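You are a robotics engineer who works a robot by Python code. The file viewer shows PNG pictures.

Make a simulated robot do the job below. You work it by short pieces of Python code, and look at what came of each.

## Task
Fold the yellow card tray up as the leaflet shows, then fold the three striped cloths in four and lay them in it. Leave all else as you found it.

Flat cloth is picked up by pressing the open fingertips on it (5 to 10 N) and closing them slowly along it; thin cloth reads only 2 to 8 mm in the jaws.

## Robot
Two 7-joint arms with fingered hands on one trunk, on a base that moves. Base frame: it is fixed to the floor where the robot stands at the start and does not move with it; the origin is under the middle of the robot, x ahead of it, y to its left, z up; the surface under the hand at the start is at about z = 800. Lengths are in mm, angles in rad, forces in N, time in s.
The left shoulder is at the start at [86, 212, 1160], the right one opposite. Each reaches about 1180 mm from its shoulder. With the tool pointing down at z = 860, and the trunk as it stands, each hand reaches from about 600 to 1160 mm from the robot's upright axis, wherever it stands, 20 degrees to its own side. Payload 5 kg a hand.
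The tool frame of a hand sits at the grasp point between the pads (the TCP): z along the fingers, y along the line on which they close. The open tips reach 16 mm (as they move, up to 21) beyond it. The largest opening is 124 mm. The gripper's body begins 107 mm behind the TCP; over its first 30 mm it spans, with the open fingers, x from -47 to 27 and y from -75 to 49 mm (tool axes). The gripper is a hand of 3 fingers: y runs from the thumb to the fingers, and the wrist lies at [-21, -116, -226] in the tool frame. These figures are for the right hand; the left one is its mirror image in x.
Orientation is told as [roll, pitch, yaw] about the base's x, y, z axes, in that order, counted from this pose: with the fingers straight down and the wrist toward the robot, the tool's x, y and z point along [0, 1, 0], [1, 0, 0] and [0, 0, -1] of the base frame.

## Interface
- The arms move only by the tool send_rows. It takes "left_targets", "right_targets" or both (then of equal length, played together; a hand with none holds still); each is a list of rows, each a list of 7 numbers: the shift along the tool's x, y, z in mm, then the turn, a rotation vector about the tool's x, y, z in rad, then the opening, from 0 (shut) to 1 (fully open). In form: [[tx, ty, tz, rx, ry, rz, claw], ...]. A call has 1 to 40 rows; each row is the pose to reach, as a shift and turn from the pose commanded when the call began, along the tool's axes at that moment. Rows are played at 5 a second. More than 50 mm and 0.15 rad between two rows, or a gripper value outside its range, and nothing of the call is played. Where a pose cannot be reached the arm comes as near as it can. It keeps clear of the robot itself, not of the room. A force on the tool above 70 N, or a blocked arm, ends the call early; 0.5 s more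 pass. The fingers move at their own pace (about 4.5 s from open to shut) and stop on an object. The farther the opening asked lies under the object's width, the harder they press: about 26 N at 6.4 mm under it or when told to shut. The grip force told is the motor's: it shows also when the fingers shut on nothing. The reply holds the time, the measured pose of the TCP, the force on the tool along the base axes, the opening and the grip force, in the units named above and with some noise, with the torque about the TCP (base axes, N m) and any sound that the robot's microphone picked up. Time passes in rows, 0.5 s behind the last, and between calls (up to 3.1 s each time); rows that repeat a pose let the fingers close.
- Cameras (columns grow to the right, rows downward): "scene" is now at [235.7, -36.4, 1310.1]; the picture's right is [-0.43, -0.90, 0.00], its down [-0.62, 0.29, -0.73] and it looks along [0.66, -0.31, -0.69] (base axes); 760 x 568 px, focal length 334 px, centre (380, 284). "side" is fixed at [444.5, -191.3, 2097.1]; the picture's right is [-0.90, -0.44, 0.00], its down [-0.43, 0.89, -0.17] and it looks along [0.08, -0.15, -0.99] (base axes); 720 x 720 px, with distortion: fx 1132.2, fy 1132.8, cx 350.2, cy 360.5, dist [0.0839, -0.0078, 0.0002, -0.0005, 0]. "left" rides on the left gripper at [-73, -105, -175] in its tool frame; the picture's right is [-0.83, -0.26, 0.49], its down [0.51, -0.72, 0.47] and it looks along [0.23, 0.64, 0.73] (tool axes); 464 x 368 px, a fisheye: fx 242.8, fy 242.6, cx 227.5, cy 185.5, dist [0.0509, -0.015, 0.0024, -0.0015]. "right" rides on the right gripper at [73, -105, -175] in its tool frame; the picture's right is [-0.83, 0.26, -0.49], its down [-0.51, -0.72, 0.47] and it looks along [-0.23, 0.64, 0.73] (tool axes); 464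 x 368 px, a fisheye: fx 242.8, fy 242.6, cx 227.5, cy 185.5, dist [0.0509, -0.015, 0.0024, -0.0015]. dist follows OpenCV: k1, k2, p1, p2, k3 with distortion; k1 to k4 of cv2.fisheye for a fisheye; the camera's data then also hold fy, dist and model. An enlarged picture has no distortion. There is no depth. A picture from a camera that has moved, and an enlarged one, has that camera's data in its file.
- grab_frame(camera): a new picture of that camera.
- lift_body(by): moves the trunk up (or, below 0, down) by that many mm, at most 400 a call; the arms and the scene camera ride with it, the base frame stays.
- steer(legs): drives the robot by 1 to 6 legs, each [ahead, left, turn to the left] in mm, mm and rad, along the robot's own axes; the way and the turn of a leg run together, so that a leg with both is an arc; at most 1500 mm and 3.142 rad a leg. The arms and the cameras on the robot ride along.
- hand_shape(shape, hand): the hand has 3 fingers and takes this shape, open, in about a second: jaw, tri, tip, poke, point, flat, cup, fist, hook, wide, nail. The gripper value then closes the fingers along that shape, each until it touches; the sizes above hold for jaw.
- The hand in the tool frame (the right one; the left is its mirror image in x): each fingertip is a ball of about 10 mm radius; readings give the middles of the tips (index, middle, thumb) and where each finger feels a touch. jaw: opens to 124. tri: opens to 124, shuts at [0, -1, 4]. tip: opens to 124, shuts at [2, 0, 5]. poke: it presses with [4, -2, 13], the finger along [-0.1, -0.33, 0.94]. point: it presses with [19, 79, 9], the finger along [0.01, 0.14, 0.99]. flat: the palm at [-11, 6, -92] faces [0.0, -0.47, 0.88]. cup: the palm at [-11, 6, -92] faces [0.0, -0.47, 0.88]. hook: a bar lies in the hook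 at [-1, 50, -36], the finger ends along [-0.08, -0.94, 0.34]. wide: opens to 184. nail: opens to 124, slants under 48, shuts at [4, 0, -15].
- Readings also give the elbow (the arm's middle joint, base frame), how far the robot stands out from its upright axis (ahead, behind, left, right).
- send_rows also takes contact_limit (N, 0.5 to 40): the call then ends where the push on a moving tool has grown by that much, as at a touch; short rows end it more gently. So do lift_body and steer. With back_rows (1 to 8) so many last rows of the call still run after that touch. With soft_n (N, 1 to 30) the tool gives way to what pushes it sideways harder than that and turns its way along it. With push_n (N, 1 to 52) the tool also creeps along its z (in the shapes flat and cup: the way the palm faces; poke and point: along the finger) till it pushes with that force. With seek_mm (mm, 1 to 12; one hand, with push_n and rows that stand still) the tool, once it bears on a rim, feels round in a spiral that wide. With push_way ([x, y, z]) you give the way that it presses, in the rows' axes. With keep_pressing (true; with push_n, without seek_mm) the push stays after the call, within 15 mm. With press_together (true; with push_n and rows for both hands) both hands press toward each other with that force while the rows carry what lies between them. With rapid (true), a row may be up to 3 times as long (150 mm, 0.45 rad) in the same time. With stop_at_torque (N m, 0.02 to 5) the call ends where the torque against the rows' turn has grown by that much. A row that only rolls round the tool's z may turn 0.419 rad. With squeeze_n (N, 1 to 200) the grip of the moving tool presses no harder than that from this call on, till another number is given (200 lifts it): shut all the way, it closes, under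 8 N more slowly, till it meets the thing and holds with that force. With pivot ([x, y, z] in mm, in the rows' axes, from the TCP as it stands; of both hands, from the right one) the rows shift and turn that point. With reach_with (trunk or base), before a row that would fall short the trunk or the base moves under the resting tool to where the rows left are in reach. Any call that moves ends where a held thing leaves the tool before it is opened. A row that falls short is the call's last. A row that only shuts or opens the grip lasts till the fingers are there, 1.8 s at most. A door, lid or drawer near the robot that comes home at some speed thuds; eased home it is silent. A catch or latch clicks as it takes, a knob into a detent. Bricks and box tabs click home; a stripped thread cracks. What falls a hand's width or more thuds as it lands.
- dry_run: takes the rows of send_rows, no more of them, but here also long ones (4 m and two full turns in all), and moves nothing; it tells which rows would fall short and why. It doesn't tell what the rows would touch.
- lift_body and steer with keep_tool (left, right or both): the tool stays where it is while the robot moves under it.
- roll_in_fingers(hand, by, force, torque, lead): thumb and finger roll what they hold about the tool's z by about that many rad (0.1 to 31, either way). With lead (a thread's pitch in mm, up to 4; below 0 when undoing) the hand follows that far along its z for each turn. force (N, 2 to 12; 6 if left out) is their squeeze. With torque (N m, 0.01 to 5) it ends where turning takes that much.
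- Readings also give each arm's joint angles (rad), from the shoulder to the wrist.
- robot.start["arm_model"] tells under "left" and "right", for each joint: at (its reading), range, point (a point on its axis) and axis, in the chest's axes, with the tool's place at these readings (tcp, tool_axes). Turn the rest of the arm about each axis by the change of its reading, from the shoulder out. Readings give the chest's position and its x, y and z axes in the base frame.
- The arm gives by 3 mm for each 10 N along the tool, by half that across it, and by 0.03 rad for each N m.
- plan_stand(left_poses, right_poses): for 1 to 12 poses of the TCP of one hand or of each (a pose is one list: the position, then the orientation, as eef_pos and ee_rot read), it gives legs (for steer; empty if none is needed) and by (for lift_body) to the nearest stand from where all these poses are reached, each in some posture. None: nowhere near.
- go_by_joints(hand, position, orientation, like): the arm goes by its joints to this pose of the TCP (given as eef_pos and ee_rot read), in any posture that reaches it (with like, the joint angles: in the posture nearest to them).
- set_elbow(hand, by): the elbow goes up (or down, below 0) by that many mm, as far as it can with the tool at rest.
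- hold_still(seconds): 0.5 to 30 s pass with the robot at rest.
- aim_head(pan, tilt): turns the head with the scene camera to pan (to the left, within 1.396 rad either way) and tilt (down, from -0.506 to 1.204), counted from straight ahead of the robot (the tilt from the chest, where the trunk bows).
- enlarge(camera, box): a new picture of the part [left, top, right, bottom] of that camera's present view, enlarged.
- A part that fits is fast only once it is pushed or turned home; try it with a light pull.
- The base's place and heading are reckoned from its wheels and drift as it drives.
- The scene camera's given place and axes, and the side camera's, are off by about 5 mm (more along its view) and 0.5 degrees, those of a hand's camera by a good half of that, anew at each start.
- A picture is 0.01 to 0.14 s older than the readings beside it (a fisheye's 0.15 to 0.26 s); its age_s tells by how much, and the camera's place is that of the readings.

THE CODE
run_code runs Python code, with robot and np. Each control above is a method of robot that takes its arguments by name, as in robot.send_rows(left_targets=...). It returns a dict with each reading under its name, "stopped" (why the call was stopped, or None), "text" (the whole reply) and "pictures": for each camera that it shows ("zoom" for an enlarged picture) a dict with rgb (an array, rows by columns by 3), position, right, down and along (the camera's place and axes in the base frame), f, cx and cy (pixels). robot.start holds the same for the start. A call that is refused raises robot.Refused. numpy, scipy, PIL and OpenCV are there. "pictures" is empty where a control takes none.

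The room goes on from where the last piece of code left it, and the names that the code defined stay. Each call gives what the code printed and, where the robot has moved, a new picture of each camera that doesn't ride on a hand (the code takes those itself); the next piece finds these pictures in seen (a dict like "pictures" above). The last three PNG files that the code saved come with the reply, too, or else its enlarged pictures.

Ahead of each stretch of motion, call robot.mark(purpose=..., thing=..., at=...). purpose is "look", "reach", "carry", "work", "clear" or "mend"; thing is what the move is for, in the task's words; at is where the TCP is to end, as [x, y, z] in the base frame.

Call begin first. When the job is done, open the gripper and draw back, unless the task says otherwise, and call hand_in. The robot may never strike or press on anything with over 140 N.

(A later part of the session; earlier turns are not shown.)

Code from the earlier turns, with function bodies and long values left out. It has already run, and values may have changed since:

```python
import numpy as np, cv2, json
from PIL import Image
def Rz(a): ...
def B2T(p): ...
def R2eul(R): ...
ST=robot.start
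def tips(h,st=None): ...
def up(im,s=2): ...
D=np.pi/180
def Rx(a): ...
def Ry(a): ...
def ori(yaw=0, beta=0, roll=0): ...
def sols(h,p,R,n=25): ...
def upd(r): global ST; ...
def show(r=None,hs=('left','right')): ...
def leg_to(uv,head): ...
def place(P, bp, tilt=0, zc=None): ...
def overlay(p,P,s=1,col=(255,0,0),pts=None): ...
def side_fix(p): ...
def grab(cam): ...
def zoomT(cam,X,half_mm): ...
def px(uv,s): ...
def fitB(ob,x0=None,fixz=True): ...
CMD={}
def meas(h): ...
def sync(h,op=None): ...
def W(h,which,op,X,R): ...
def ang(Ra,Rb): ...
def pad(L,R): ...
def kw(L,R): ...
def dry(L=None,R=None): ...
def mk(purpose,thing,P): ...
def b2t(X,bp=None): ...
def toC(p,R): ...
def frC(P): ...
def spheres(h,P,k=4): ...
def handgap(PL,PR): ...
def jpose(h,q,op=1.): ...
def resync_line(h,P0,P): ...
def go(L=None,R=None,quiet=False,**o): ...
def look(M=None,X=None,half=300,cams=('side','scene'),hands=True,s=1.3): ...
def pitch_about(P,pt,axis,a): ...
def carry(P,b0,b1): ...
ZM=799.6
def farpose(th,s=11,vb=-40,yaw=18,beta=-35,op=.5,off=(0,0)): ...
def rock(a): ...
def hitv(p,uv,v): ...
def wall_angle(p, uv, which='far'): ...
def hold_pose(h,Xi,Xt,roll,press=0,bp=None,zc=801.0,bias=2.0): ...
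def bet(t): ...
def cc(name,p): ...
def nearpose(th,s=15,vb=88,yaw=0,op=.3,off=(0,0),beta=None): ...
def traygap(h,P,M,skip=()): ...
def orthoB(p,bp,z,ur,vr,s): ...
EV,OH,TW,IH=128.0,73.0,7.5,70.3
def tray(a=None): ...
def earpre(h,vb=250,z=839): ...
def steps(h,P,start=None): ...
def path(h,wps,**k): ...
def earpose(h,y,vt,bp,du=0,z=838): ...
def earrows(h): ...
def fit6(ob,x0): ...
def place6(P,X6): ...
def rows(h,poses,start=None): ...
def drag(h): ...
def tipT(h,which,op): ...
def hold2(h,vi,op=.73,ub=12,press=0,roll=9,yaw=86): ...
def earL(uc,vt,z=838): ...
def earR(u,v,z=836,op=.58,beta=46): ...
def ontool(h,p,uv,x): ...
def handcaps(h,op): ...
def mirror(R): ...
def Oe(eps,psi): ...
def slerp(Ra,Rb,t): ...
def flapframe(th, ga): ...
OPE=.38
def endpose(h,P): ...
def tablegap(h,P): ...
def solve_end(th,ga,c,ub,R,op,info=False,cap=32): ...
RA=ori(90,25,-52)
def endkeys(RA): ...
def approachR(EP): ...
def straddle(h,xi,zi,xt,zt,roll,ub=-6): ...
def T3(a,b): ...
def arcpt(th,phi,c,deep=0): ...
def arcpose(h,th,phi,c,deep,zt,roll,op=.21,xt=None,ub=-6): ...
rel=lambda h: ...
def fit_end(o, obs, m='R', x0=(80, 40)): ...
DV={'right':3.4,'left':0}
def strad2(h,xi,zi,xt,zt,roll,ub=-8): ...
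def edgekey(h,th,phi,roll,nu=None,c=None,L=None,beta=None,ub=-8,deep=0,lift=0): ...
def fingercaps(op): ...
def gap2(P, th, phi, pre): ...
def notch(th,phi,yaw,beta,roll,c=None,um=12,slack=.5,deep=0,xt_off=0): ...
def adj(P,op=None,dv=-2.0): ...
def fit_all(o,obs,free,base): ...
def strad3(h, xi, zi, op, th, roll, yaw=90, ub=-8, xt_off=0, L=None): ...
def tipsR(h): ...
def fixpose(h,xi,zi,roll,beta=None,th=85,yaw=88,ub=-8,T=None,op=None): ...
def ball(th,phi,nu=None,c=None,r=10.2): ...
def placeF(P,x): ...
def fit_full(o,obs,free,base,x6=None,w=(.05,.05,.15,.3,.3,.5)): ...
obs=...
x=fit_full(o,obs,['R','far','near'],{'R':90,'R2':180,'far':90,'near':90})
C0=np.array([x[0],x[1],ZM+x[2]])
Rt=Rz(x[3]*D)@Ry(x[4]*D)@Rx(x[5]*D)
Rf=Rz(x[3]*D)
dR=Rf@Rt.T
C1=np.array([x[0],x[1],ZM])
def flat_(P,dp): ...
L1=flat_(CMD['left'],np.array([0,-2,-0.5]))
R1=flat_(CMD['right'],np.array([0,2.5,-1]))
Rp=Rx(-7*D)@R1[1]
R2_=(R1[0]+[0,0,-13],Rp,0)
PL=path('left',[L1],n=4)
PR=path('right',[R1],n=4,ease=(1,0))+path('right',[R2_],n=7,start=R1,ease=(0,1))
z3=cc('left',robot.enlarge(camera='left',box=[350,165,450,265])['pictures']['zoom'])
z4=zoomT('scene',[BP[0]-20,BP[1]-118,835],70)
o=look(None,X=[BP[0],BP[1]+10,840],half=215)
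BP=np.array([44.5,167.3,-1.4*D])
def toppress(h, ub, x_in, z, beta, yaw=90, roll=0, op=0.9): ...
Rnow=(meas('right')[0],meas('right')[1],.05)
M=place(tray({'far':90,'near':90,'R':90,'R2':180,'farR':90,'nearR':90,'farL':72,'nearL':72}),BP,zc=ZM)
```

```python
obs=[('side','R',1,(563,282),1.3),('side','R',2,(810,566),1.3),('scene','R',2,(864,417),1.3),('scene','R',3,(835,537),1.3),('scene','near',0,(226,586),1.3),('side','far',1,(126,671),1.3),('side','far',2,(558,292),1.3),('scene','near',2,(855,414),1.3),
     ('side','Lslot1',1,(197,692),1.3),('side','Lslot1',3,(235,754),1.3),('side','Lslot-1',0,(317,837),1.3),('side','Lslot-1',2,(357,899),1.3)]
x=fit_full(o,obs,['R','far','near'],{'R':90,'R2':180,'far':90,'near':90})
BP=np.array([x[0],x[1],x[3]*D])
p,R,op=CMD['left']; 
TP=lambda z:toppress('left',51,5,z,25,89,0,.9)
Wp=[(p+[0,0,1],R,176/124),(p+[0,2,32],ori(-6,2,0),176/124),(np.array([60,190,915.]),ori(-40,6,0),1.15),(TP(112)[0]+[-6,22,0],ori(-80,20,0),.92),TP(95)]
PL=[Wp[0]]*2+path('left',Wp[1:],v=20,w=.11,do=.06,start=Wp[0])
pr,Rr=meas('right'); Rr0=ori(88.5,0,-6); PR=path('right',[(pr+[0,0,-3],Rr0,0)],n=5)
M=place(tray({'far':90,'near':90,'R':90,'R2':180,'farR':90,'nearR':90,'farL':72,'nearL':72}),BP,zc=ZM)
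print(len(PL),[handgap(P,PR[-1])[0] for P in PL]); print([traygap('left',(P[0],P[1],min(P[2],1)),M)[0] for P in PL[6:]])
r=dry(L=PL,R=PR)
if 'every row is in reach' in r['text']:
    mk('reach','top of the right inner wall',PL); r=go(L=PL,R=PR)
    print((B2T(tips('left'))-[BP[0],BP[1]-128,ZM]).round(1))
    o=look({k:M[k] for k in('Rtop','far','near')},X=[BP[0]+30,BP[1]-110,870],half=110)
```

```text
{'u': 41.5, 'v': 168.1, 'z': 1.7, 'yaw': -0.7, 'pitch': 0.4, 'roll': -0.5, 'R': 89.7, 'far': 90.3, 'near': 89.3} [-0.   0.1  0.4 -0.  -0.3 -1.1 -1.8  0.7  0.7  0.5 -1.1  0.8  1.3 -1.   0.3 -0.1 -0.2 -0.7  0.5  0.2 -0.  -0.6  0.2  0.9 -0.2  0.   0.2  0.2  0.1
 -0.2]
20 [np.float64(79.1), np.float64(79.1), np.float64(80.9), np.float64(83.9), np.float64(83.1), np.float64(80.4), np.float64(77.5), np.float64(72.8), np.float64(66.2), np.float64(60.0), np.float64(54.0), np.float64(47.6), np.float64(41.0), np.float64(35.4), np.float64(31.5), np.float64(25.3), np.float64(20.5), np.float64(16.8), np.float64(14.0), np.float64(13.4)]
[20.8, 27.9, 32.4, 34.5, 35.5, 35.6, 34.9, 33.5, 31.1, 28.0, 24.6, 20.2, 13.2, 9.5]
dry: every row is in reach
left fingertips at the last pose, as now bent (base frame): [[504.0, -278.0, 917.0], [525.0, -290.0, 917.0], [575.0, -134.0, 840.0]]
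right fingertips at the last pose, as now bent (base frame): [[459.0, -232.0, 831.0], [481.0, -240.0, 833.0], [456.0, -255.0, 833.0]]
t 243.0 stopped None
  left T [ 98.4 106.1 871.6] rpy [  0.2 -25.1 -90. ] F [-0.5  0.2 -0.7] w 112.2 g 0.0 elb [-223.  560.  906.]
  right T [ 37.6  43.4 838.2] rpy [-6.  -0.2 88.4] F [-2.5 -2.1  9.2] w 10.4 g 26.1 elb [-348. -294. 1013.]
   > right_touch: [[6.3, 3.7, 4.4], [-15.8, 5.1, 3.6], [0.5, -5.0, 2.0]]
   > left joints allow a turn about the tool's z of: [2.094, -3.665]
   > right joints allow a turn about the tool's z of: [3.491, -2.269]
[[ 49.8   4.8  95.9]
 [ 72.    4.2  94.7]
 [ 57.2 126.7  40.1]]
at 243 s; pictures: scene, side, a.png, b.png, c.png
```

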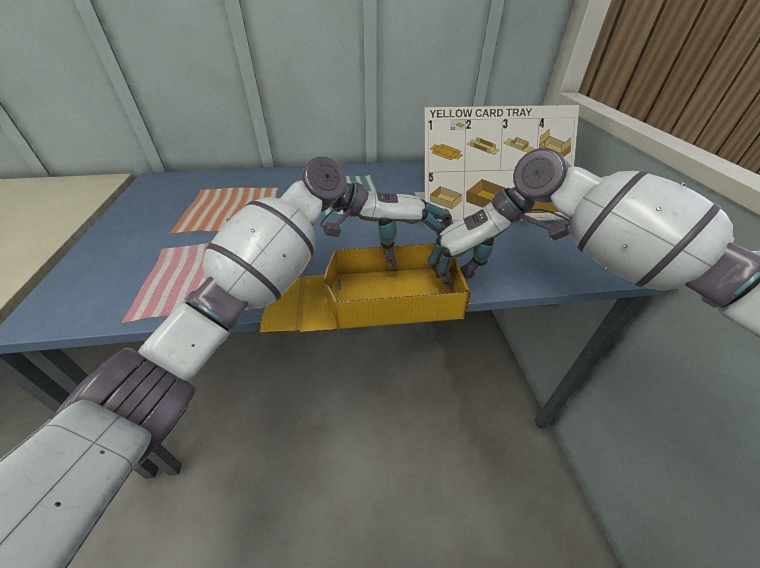

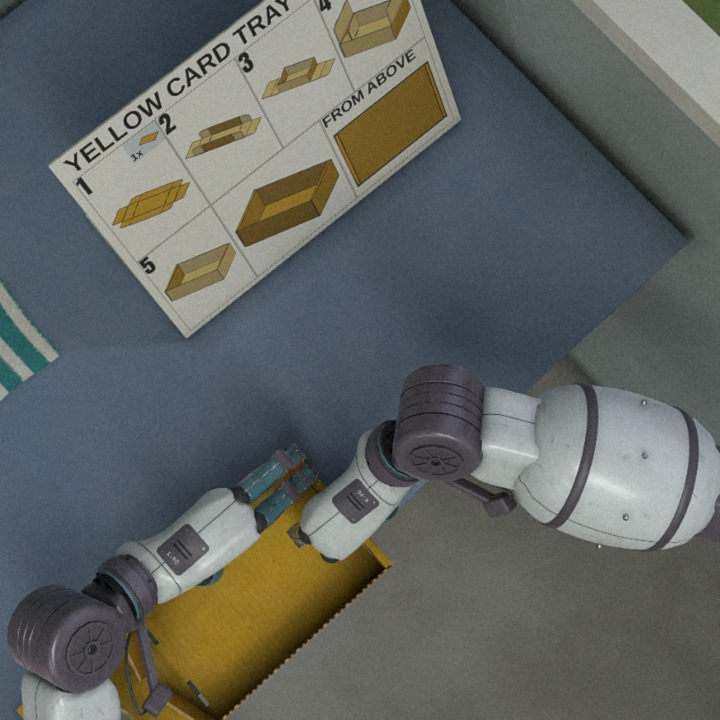

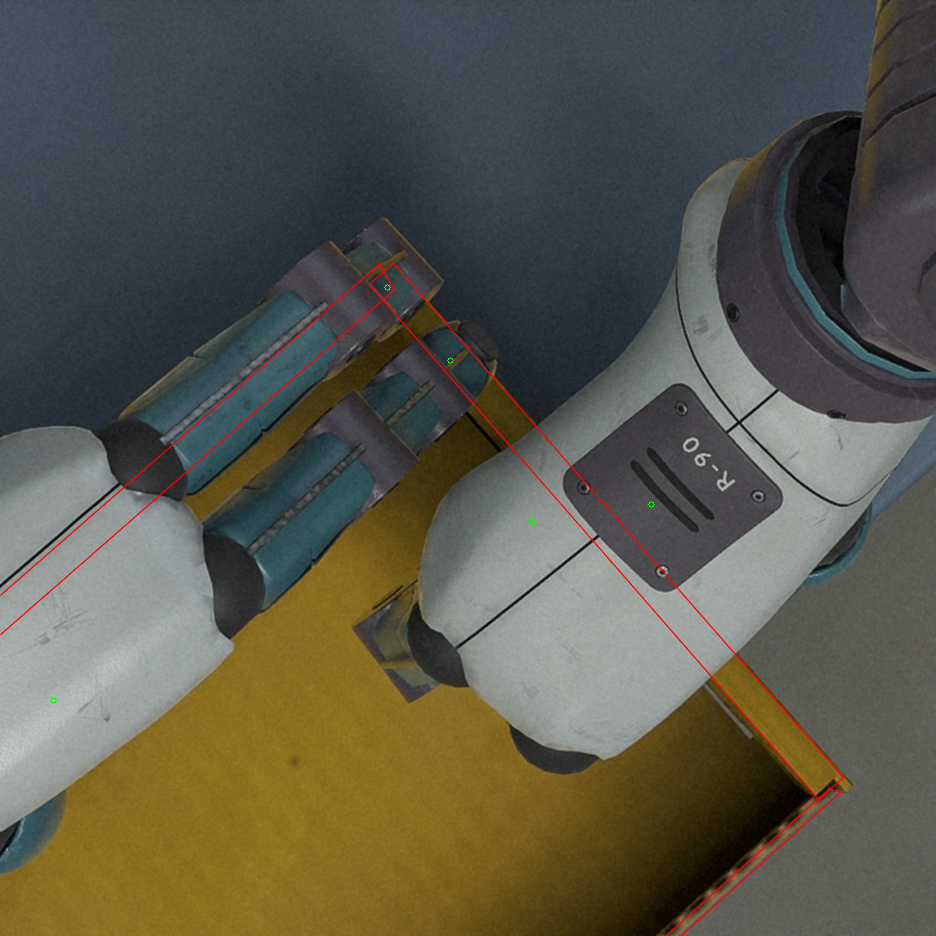

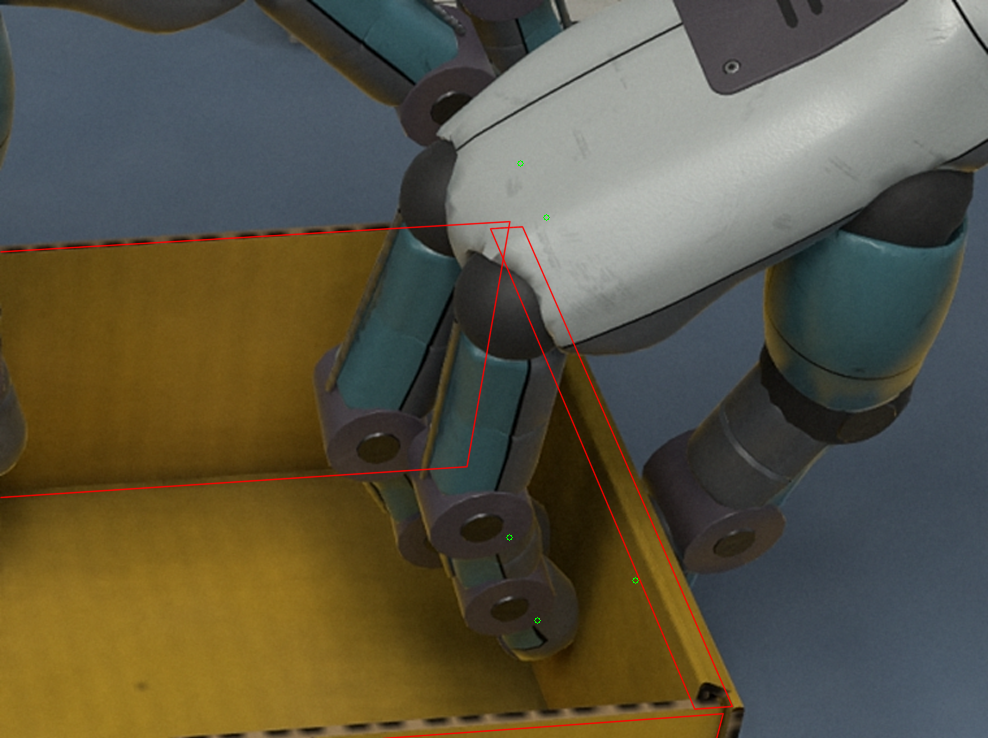

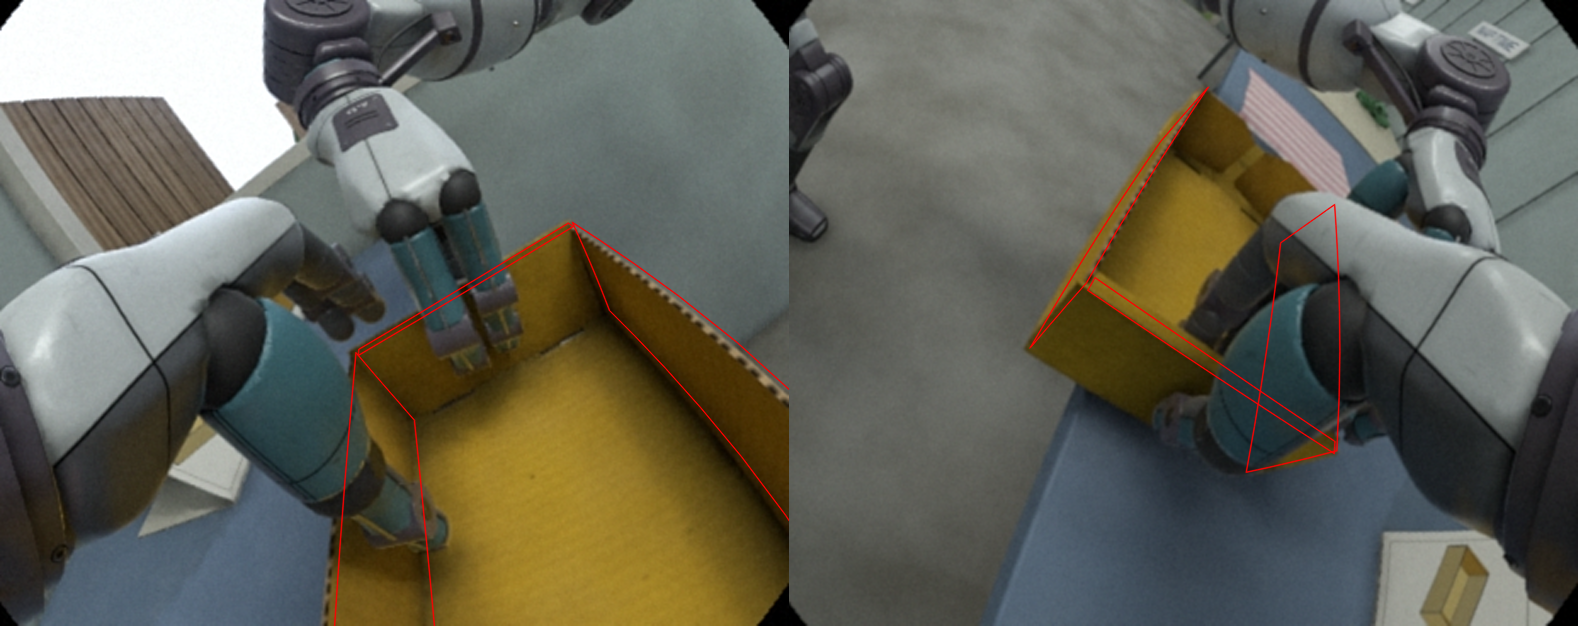

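```python
p,R,op=CMD['left']
PL=path('left',[(p+[0,2.2,-6],R,op),(p+[0,2.2,-20],R,op)],v=2.8,ease=(0,1))
mk('work','top of the right inner wall',PL); r=go(L=PL+[PL[-1]]*2,R=[CMD['right']],squeeze_n=12)
print((B2T(tips('left'))-[BP[0],BP[1]-128,ZM]).round(1))
z3=cc('left',robot.enlarge(camera='left',box=[230,120,380,270])['pictures']['zoom']); Image.fromarray(up(np.clip(z3['rgb'].astype(float)*1.7,0,255).astype(np.uint8),2)).save('b.png')
z4=zoomT('scene',[BP[0]-20,BP[1]-118,835],70); Image.fromarray(up(z4['rgb'],1.3)).save('c.png')
```

```text
t 245.7 stopped None
  left T [ 98.9 108.9 859.3] rpy [  0.5 -26.7 -90. ] F [-0.2  2.6 10.9] w 114.0 g 0.0 elb [-230.  561.  895.]
  right T [ 37.6  43.7 837.9] rpy [-6.1 -0.1 88.3] F [-0.3 -2.3  7.4] w 12.2 g 11.8 elb [-348. -294. 1012.]
   > left_mean force: [0.57, 2.32, 10.35]
   > left_touch: [[-9.7, 66.6, 13.2], [15.2, 66.8, 12.2], -]
   > right_mean force: [-1.41, -1.69, 7.59]
   > right_touch: [[7.8, 3.4, 3.2], [-16.3, 4.2, 3.3], [0.2, -5.5, 1.8]]
   > left joints allow a turn about the tool's z of: [2.094, -2.618]
   > right joints allow a turn about the tool's z of: [3.491, -2.269]
[[ 48.1   7.4  84.4]
 [ 74.1   7.4  86.4]
 [ 58.4 126.8  26. ]]
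at 246 s; pictures: scene, side, b.png, c.png
```

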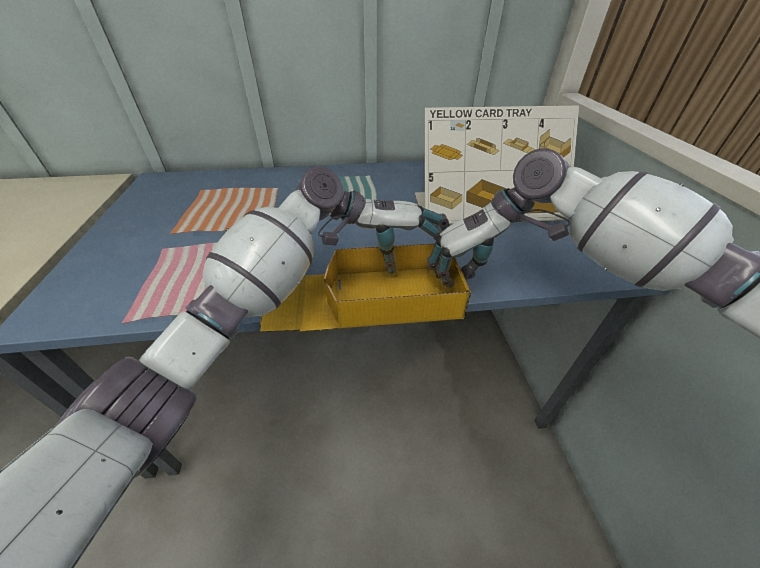

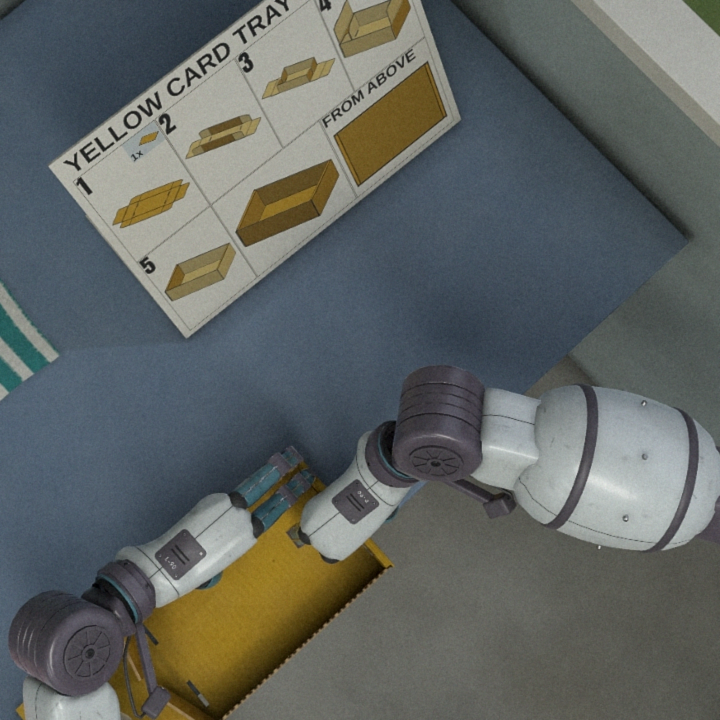

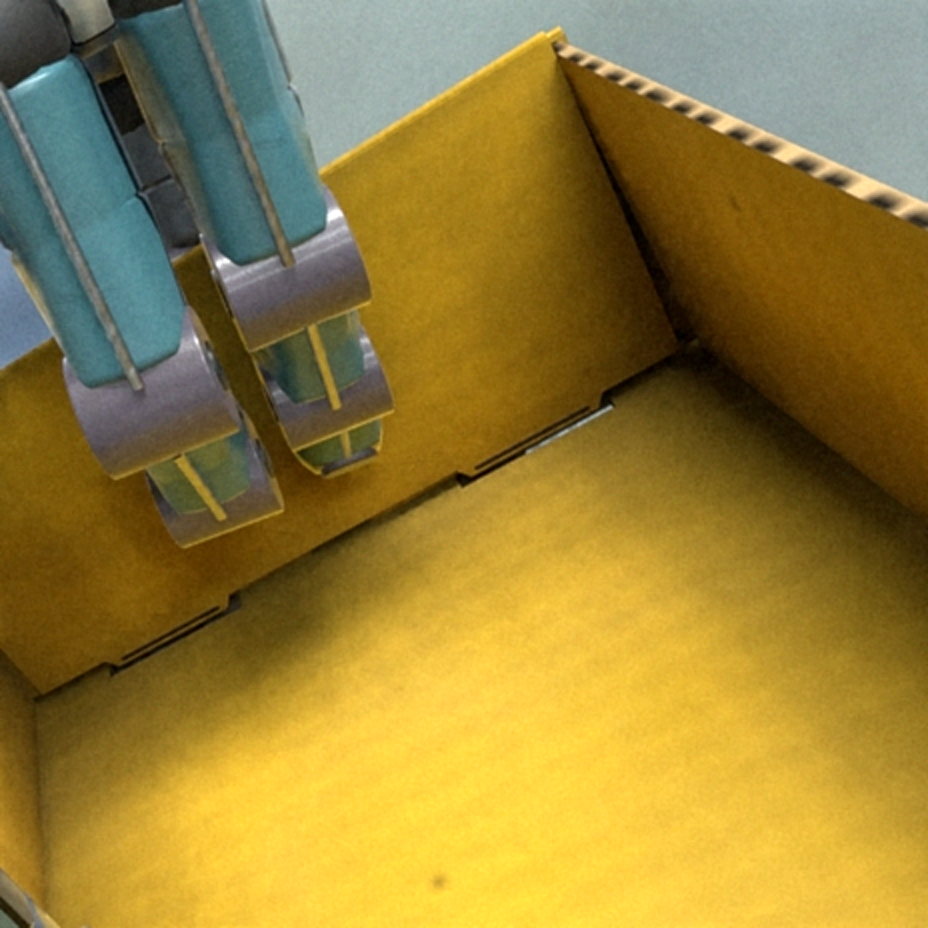

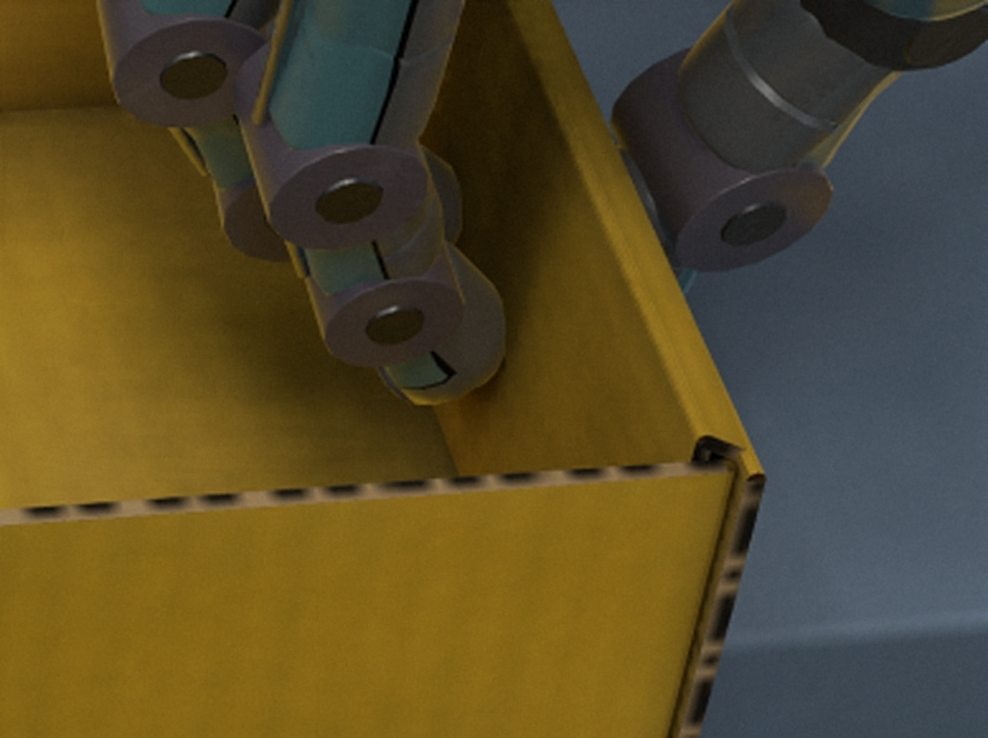

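```python
p,R,op=CMD['left']; X=p+R@tipT('left','fingers',op)
R2_=Rx(8*D)@R; print((R2eul(R2_)/D).round(1))
P2=(X+[0,0,-12]-R2_@tipT('left','fingers',op),R2_,op); print(handgap(P2,CMD['right']),(P2[0]+R2_@tipT('left','thumb',op)-[BP[0],BP[1]-128,ZM]).round())
PL=path('left',[P2],n=6)
r=go(L=PL+[PL[-1]]*2)
print((B2T(tips('left'))-[BP[0],BP[1]-128,ZM]).round(1))
z3=cc('left',robot.enlarge(camera='left',box=[230,110,380,260])['pictures']['zoom']); Image.fromarray(up(np.clip(z3['rgb'].astype(float)*1.7,0,255).astype(np.uint8),2)).save('b.png')
z4=zoomT('scene',[BP[0]-20,BP[1]-118,835],70); Image.fromarray(up(z4['rgb'],1.3)).save('c.png')
```

```text
[  0.  -17.  -89.7]
(np.float64(19.2), 'index0', 'palm') [ 58. 132.  26.]
t 247.8 stopped None
  left T [ 98.7 110.3 864.7] rpy [  1.  -20.6 -90.1] F [-1.3  2.  23.8] w 112.5 g 0.2 elb [-217.  562.  919.]
  right T [ 37.4  43.4 837.7] rpy [-6.1 -0.1 88.3] F [ 1.1 -2.5  4.8] w 12.2 g 11.8 elb [-348. -293. 1013.]
   > left_mean force: [0.11, 3.21, 23.41]
   > left_touch: [[-9.3, 66.6, 12.5], [13.2, 67.6, 14.1], -]
   > right_mean force: [-0.52, -3.5, 5.09]
   > right_touch: [[8.2, 3.9, 4.6], [-16.2, 5.0, 4.0], [-1.4, -4.7, 1.8]]
   > left joints allow a turn about the tool's z of: [2.094, -2.443]
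[[ 49.2   8.   83.1]
 [ 72.6   6.5  84.8]
 [ 58.3 131.5  37.8]]
at 248 s; pictures: scene, side, b.png, c.png
```

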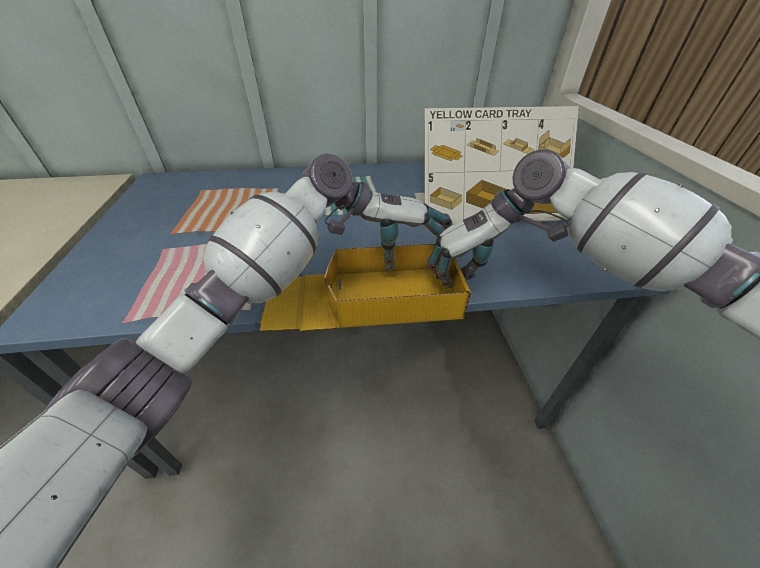

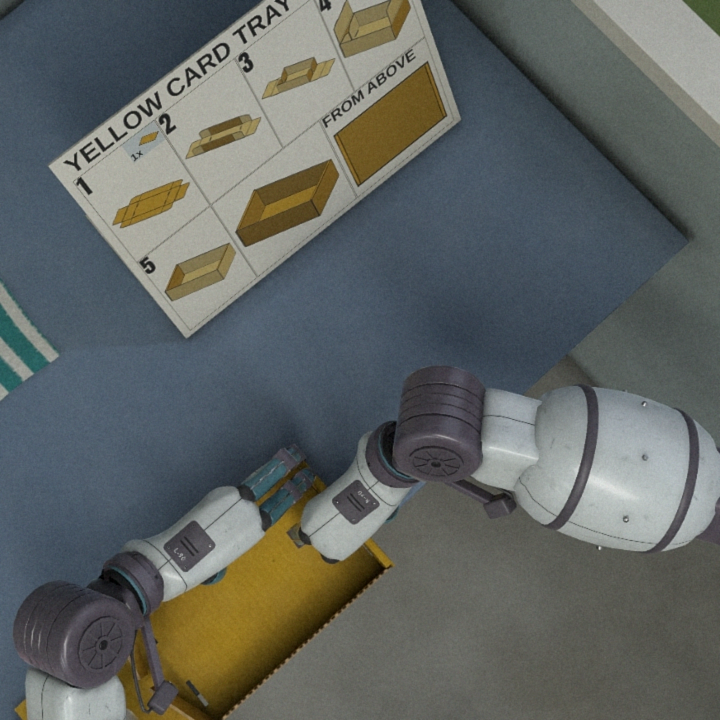

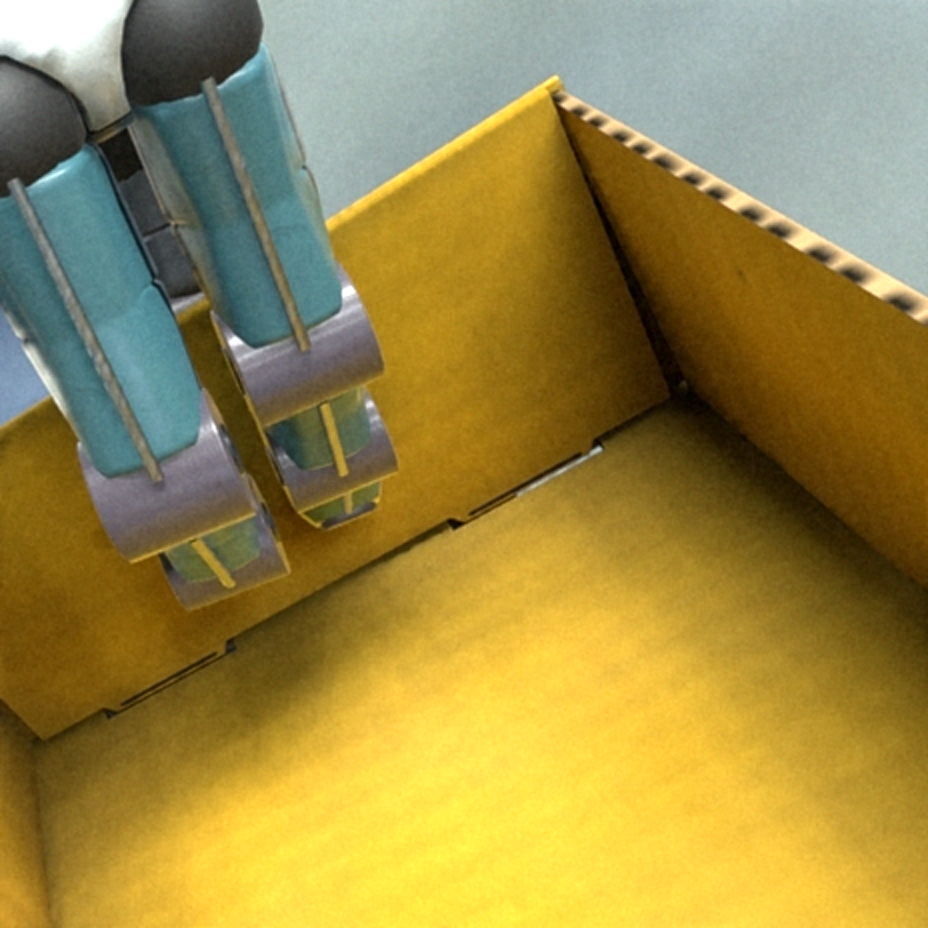

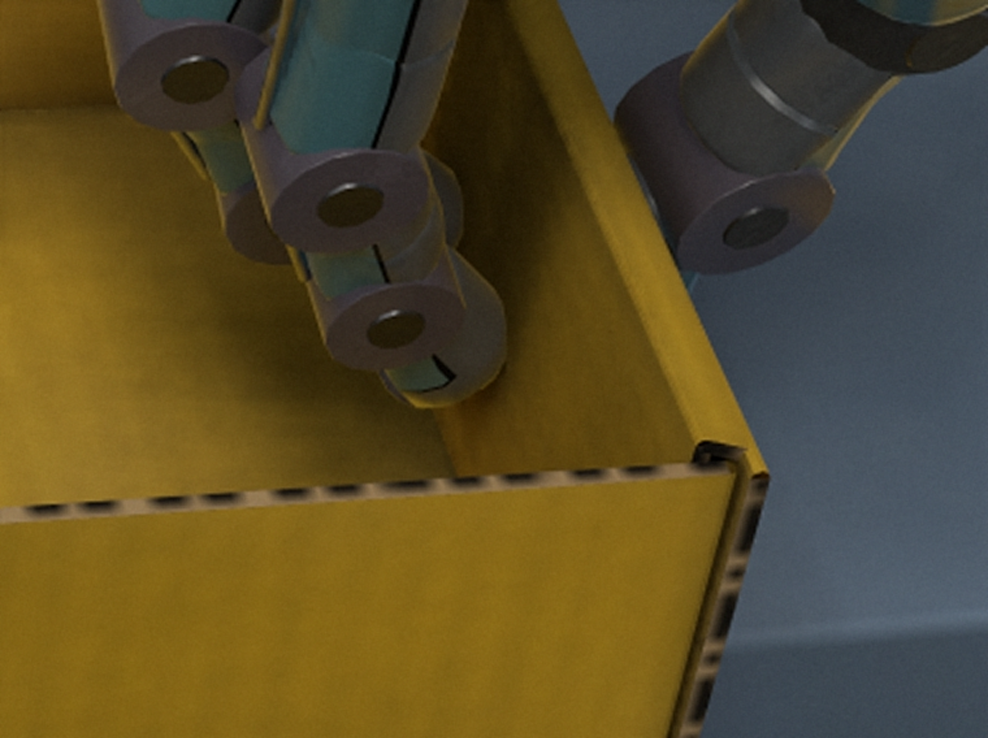

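```python
p,R,op=CMD['left']
PL=path('left',[(p+[0,-0.5,-10],R,op)],n=5)
r=go(L=PL+[PL[-1]]*3,R=[CMD['right']],squeeze_n=7)
print((B2T(tips('left'))-[BP[0],BP[1]-128,ZM]).round(1))
z3=cc('left',robot.enlarge(camera='left',box=[230,110,380,260])['pictures']['zoom']); Image.fromarray(up(np.clip(z3['rgb'].astype(float)*1.7,0,255).astype(np.uint8),2)).save('b.png')
z4=zoomT('scene',[BP[0]-20,BP[1]-118,835],70); Image.fromarray(up(z4['rgb'],1.3)).save('c.png')
```

```text
t 249.9 stopped None
  left T [ 98.6 108.9 861. ] rpy [  1.3 -22.1 -90.3] F [-2.   2.5 33.9] w 114.0 g 0.1 elb [-221.  562.  912.]
  right T [ 36.9  42.6 837. ] rpy [-6.2  0.  88.3] F [ 1.4 -4.1  2.4] w 12.2 g 7.1 elb [-348. -293. 1012.]
   > left_mean force: [-0.88, 2.9, 33.55]
   > left_touch: [[-8.9, 68.9, 12.2], [12.4, 72.2, 14.8], -]
   > right_mean force: [-0.43, -4.38, 2.7]
   > right_touch: [[8.7, 3.5, 3.9], [-16.3, 3.9, 4.7], [-0.1, -6.0, 1.6]]
   > left joints allow a turn about the tool's z of: [2.094, -3.665]
   > right joints allow a turn about the tool's z of: [3.491, -2.269]
   > heard: click, click
[[ 48.9   7.7  80.6]
 [ 73.5   2.5  85.1]
 [ 58.4 129.3  32.5]]
at 250 s; pictures: scene, side, b.png, c.png
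```

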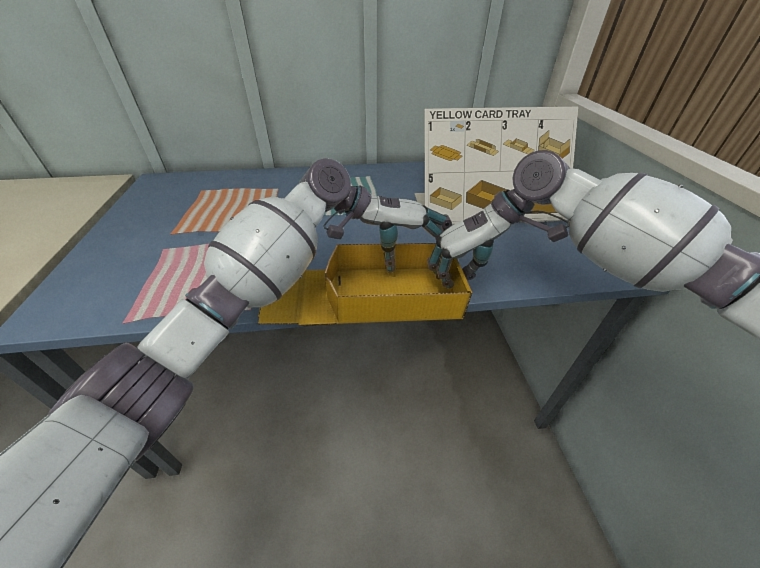

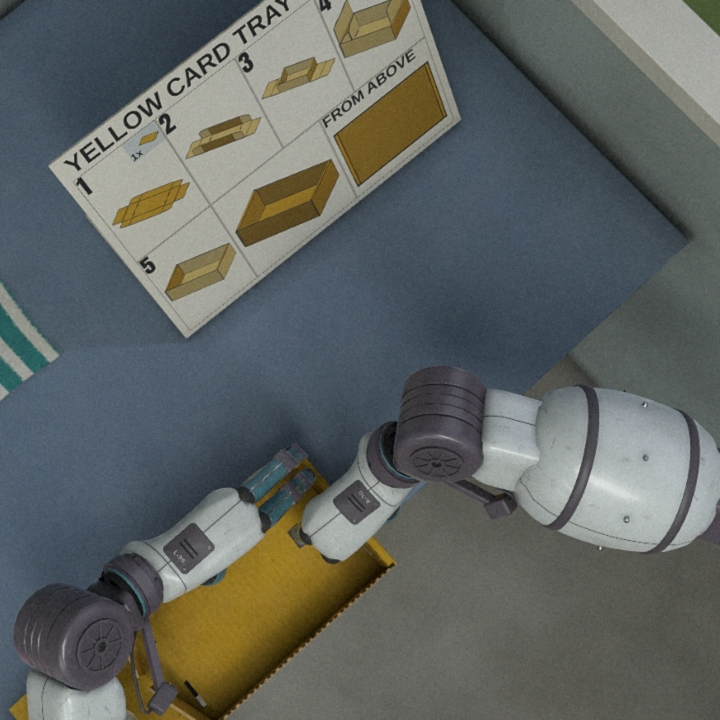

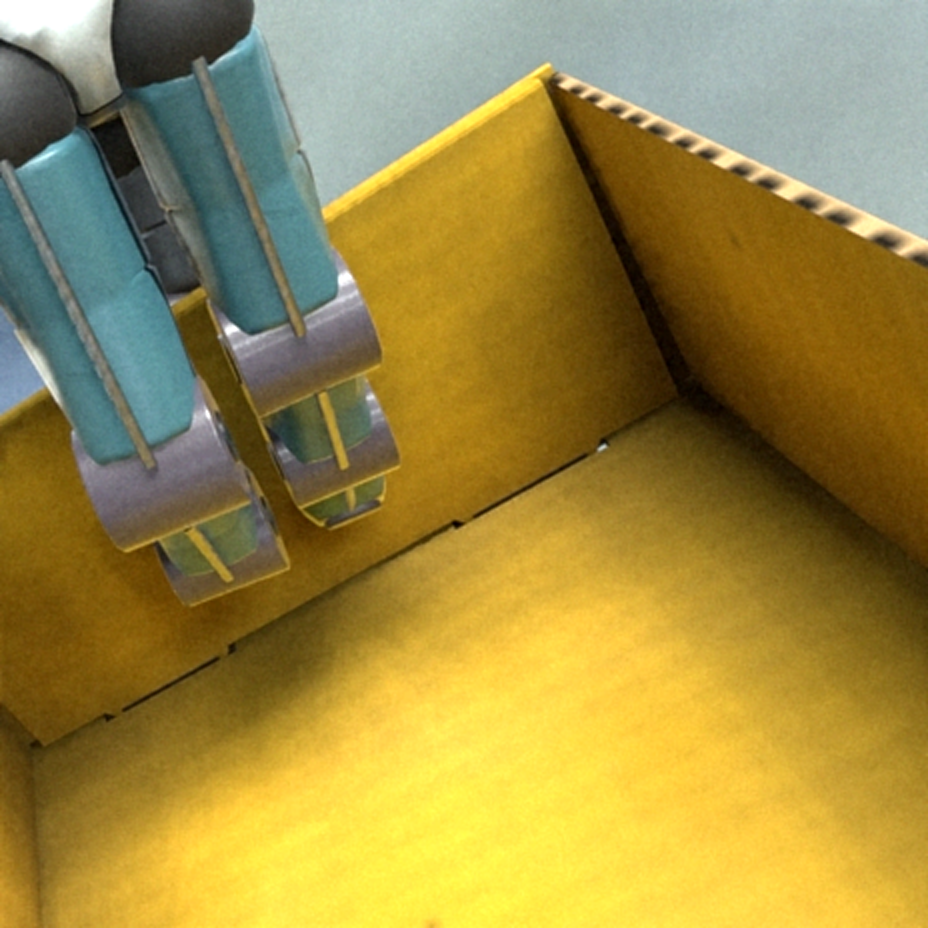

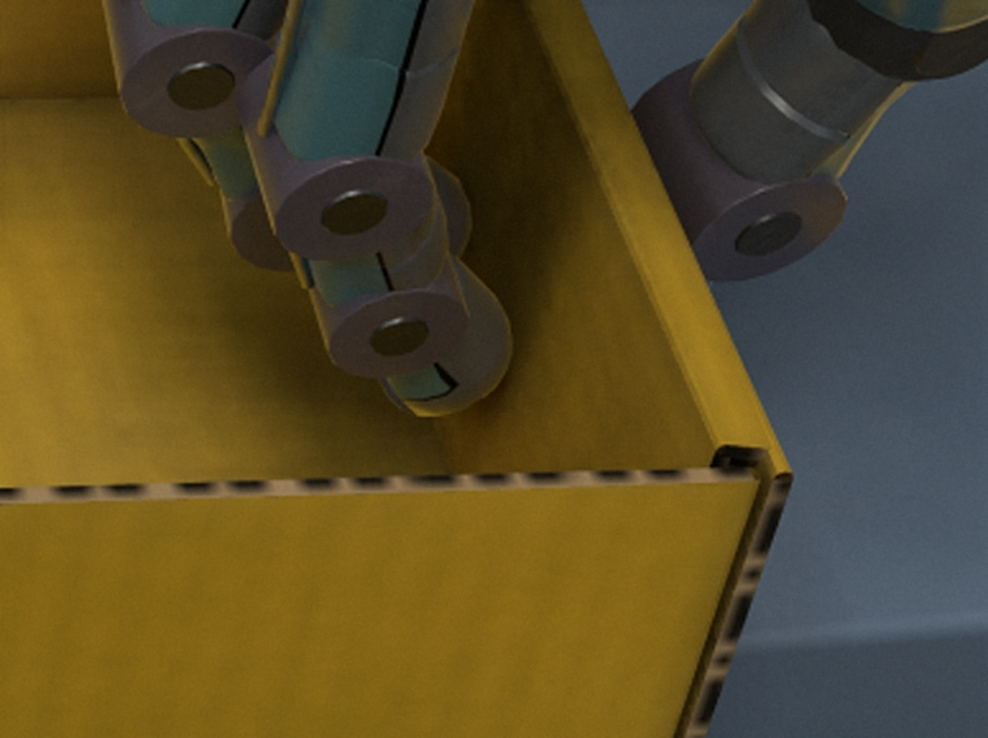

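```python
print(OPE)
KEYL=endkeys(RA)
EPL=[solve_end(th,ga,c,ub,R,.3,info=True) for th,ga,c,ub,R in KEYL[:9]]
```

```text
0.38
  0   0 off 32 middle1 u -79 c 31 g -10 | tips c 36 44 u -81 -66 | thumb u -76 gap 47 r 172 z 741
 10   6 off 32 middle1 u -79 c 39 g -10 | tips c 33 45 u -81 -66 | thumb u -76 gap 51 r 169 z 768
 20  14 off 32 middle1 u -77 c 48 g -9 | tips c 29 45 u -80 -64 | thumb u -75 gap 54 r 162 z 794
 31  23 off 32 middle1 u -80 c 66 g -7 | tips c 27 44 u -77 -59 | thumb u -70 gap 54 r 151 z 821
 42  32 off 24 middle1 u -63 c 70 g -0 | tips c 29 43 u -67 -49 | thumb u -60 gap 45 r 134 z 848
 55  42 off 16 index2 u -54 c 32 g -0 | tips c 32 42 u -54 -34 | thumb u -47 gap 30 r 112 z 867
 68  51 off 16 index2 u -39 c 36 g -0 | tips c 36 40 u -39 -19 | thumb u -32 gap 20 r 95 z 876
 80  60 off 16 index2 u -25 c 38 g -0 | tips c 38 38 u -25 -4 | thumb u -17 gap 7 r 79 z 874
 90  68 off 16 index2 u -13 c 39 g -0 | tips c 39 35 u -13 9 | thumb u -6 gap -4 r 66 z 866
at 250 s; pictures: none, as the robot has not moved
```

```python
OPL=.32; DV['left']=1.5
def left_keys():
    return [endpose('left',solve_end(th,ga,c,ub,R,OPL)) for th,ga,c,ub,R in KEYL[:8]]
EPL=left_keys()
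p,R,op=CMD['left']; pm,Rm=meas('left'); q,RA_,_=EPL[0]
S0_=(q+[-44,0,48],slerp(RA_,ori(-90,5,0),.12),OPL)
Wp=[(pm+[0,1,8],Rm,op),(np.array([88,135,915.]),ori(-89,10,2),.72),(np.array([35,240,938.]),slerp(ori(-89,10,2),RA_,.25),.48),(np.array([-55,360,893.]),slerp(ori(-89,10,2),RA_,.62),.34),S0_]
PL=path('left',Wp,v=28,w=.115,do=.06)
pr,Rr=meas('right'); H=hold2('right',-14,op=.3,ub=12,press=8,roll=9,yaw=86)
Wr=[(pr+[0,0,1],Rr,.26),(pr+[1,1,30],Rr,.3),(pr+[5,25,58],slerp(Rr,H[1],.4),.3),(H[0]+[0,-12,72],H[1],.3),(H[0]+[0,0,25],H[1],.3),H]
PR=[CMD['right']]*6+path('right',Wr,v=18,w=.1,do=.07)
M=place(tray({'far':88,'near':88,'R':90,'R2':180,'farR':90,'nearR':90,'farL':72,'nearL':72}),BP,zc=ZM)
A,B=pad(PL,PR); print(len(PL),len(PR))
print([float(handgap(a,b)[0]) for a,b in zip(A,B)]); print([traygap('left',P,M)[0] for P in PL]); print([tablegap('left',P)[0] for P in PL]); print([traygap('right',P,M,skip=('floor',))[0] for P in PR])
r=dry(L=PL,R=PR)
```

```text
21 23
[18.7, 12.4, 10.7, 8.9, 8.3, 8.7, 22.4, 49.1, 75.7, 97.8, 119.2, 134.5, 151.9, 166.0, 179.2, 188.2, 197.7, 211.3, 225.7, 235.5, 240.0, 238.8, 238.4]
[-10.8, 6.1, 16.5, 23.3, 35.1, 45.6, 58.5, 72.5, 66.5, 51.9, 40.9, 36.9, 39.7, 27.7, 28.1, 40.1, 53.5, 42.9, 35.2, 32.8, 27.5]
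[16.2, 33.0, 55.1, 77.0, 92.0, 100.1, 107.0, 112.3, 115.5, 115.7, 112.4, 106.1, 99.6, 94.2, 89.4, 83.8, 76.9, 70.3, 66.0, 61.6, 58.4]
[-5.8, -5.8, -5.8, -5.8, -5.8, -5.8, -3.6, 0.3, 4.6, 8.0, 10.4, 12.6, 12.4, 6.7, 7.1, 7.8, 18.4, 24.1, 20.4, 19.1, 12.9, 8.0, 7.6]
dry: every row is in reach
left fingertips at the last pose, as now bent (base frame): [[486.0, 113.0, 819.0], [501.0, 108.0, 838.0], [538.0, 225.0, 775.0]]
right fingertips at the last pose, as now bent (base frame): [[512.0, -163.0, 805.0], [533.0, -174.0, 808.0], [507.0, -191.0, 808.0]]
at 250 s; pictures: scene, side
```

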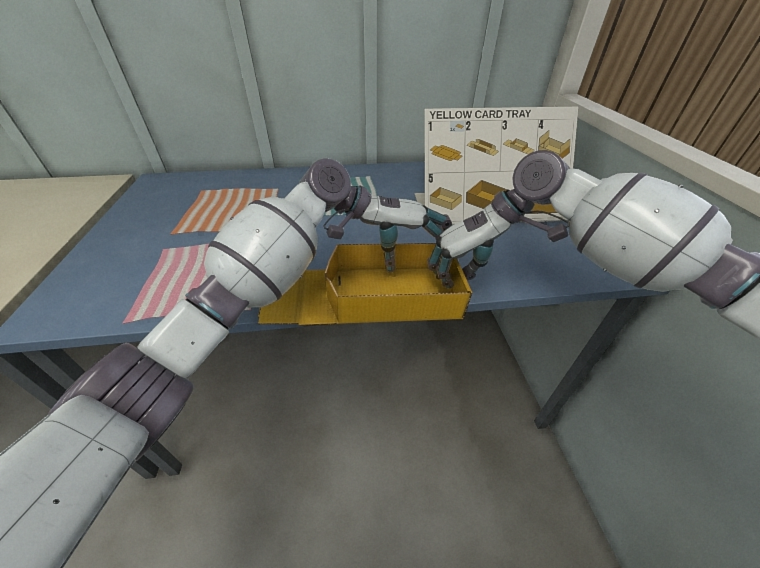

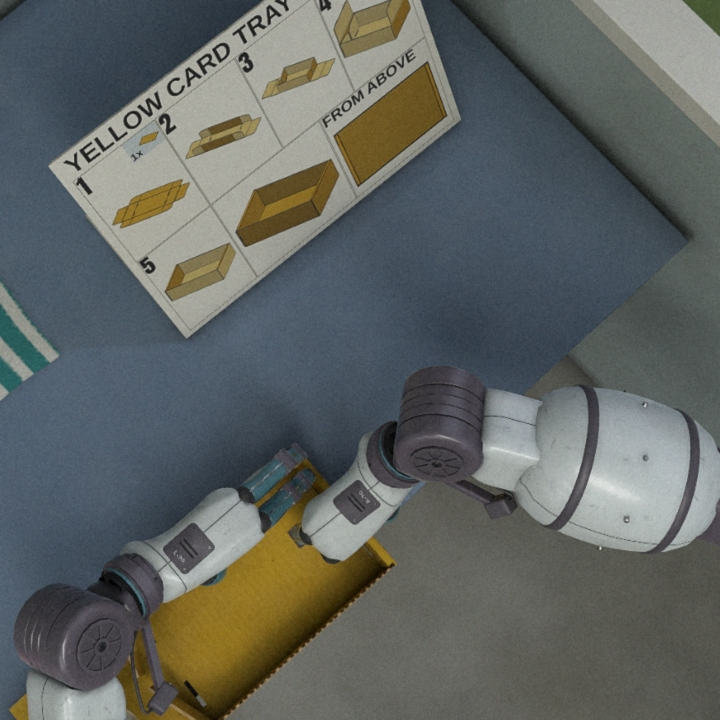

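```python
Wp=[(pm+[1,2,8],Rm,op),(np.array([100,155,910.]),ori(-89,12,1),.74),(np.array([45,262,936.]),slerp(ori(-89,10,2),RA_,.25),.48),(np.array([-55,365,893.]),slerp(ori(-89,10,2),RA_,.62),.34),S0_]
PL=path('left',Wp,v=28,w=.115,do=.06)
H=hold2('right',-9,op=.3,ub=12,press=8,roll=9,yaw=86)
Wr=[(pr+[0,0,1],Rr,.26),(pr+[1,1,32],Rr,.3),(pr+[5,25,61],slerp(Rr,H[1],.4),.3),(H[0]+[0,-12,74],H[1],.3),(H[0]+[0,0,25],H[1],.3),H]
PR=[CMD['right']]*6+path('right',Wr,v=17,w=.1,do=.07)
A,B=pad(PL,PR); print([float(handgap(a,b)[0]) for a,b in zip(A,B)][:10],min(traygap('left',P,M)[0] for P in PL[2:]))
mk('reach','left end wall of the tray',PL); r=go(L=PL,R=PR,squeeze_n=200)
o=look({k:M[k] for k in M if k not in('floor',)},X=[BP[0],BP[1]+70,820],half=270)
```

```text
[18.8, 13.6, 16.0, 22.3, 27.0, 39.1, 59.5, 83.8, 106.2, 125.5] 13.6
t 255.2 stopped None
  left T [-79.  445.7 803.3] rpy [ 45.5 -22.6 -90. ] F [-0.1 -0.  -0.7] w 41.2 g 0.0 elb [-556.  912.  937.]
  right T [ 59.5 133.4 817.5] rpy [-8.9 -0.3 85.4] F [-1.2  0.1 15.8] w 37.7 g 0.1 elb [-310. -253.  995.]
   > right_touch: [[12.9, 25.9, 14.6], -, [3.8, -33.0, 16.4]]
   > left joints allow a turn about the tool's z of: [4.014, -1.222]
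   > right joints allow a turn about the tool's z of: [3.316, -2.443]
at 255 s; pictures: scene, side, a.png, b.png, c.png
```

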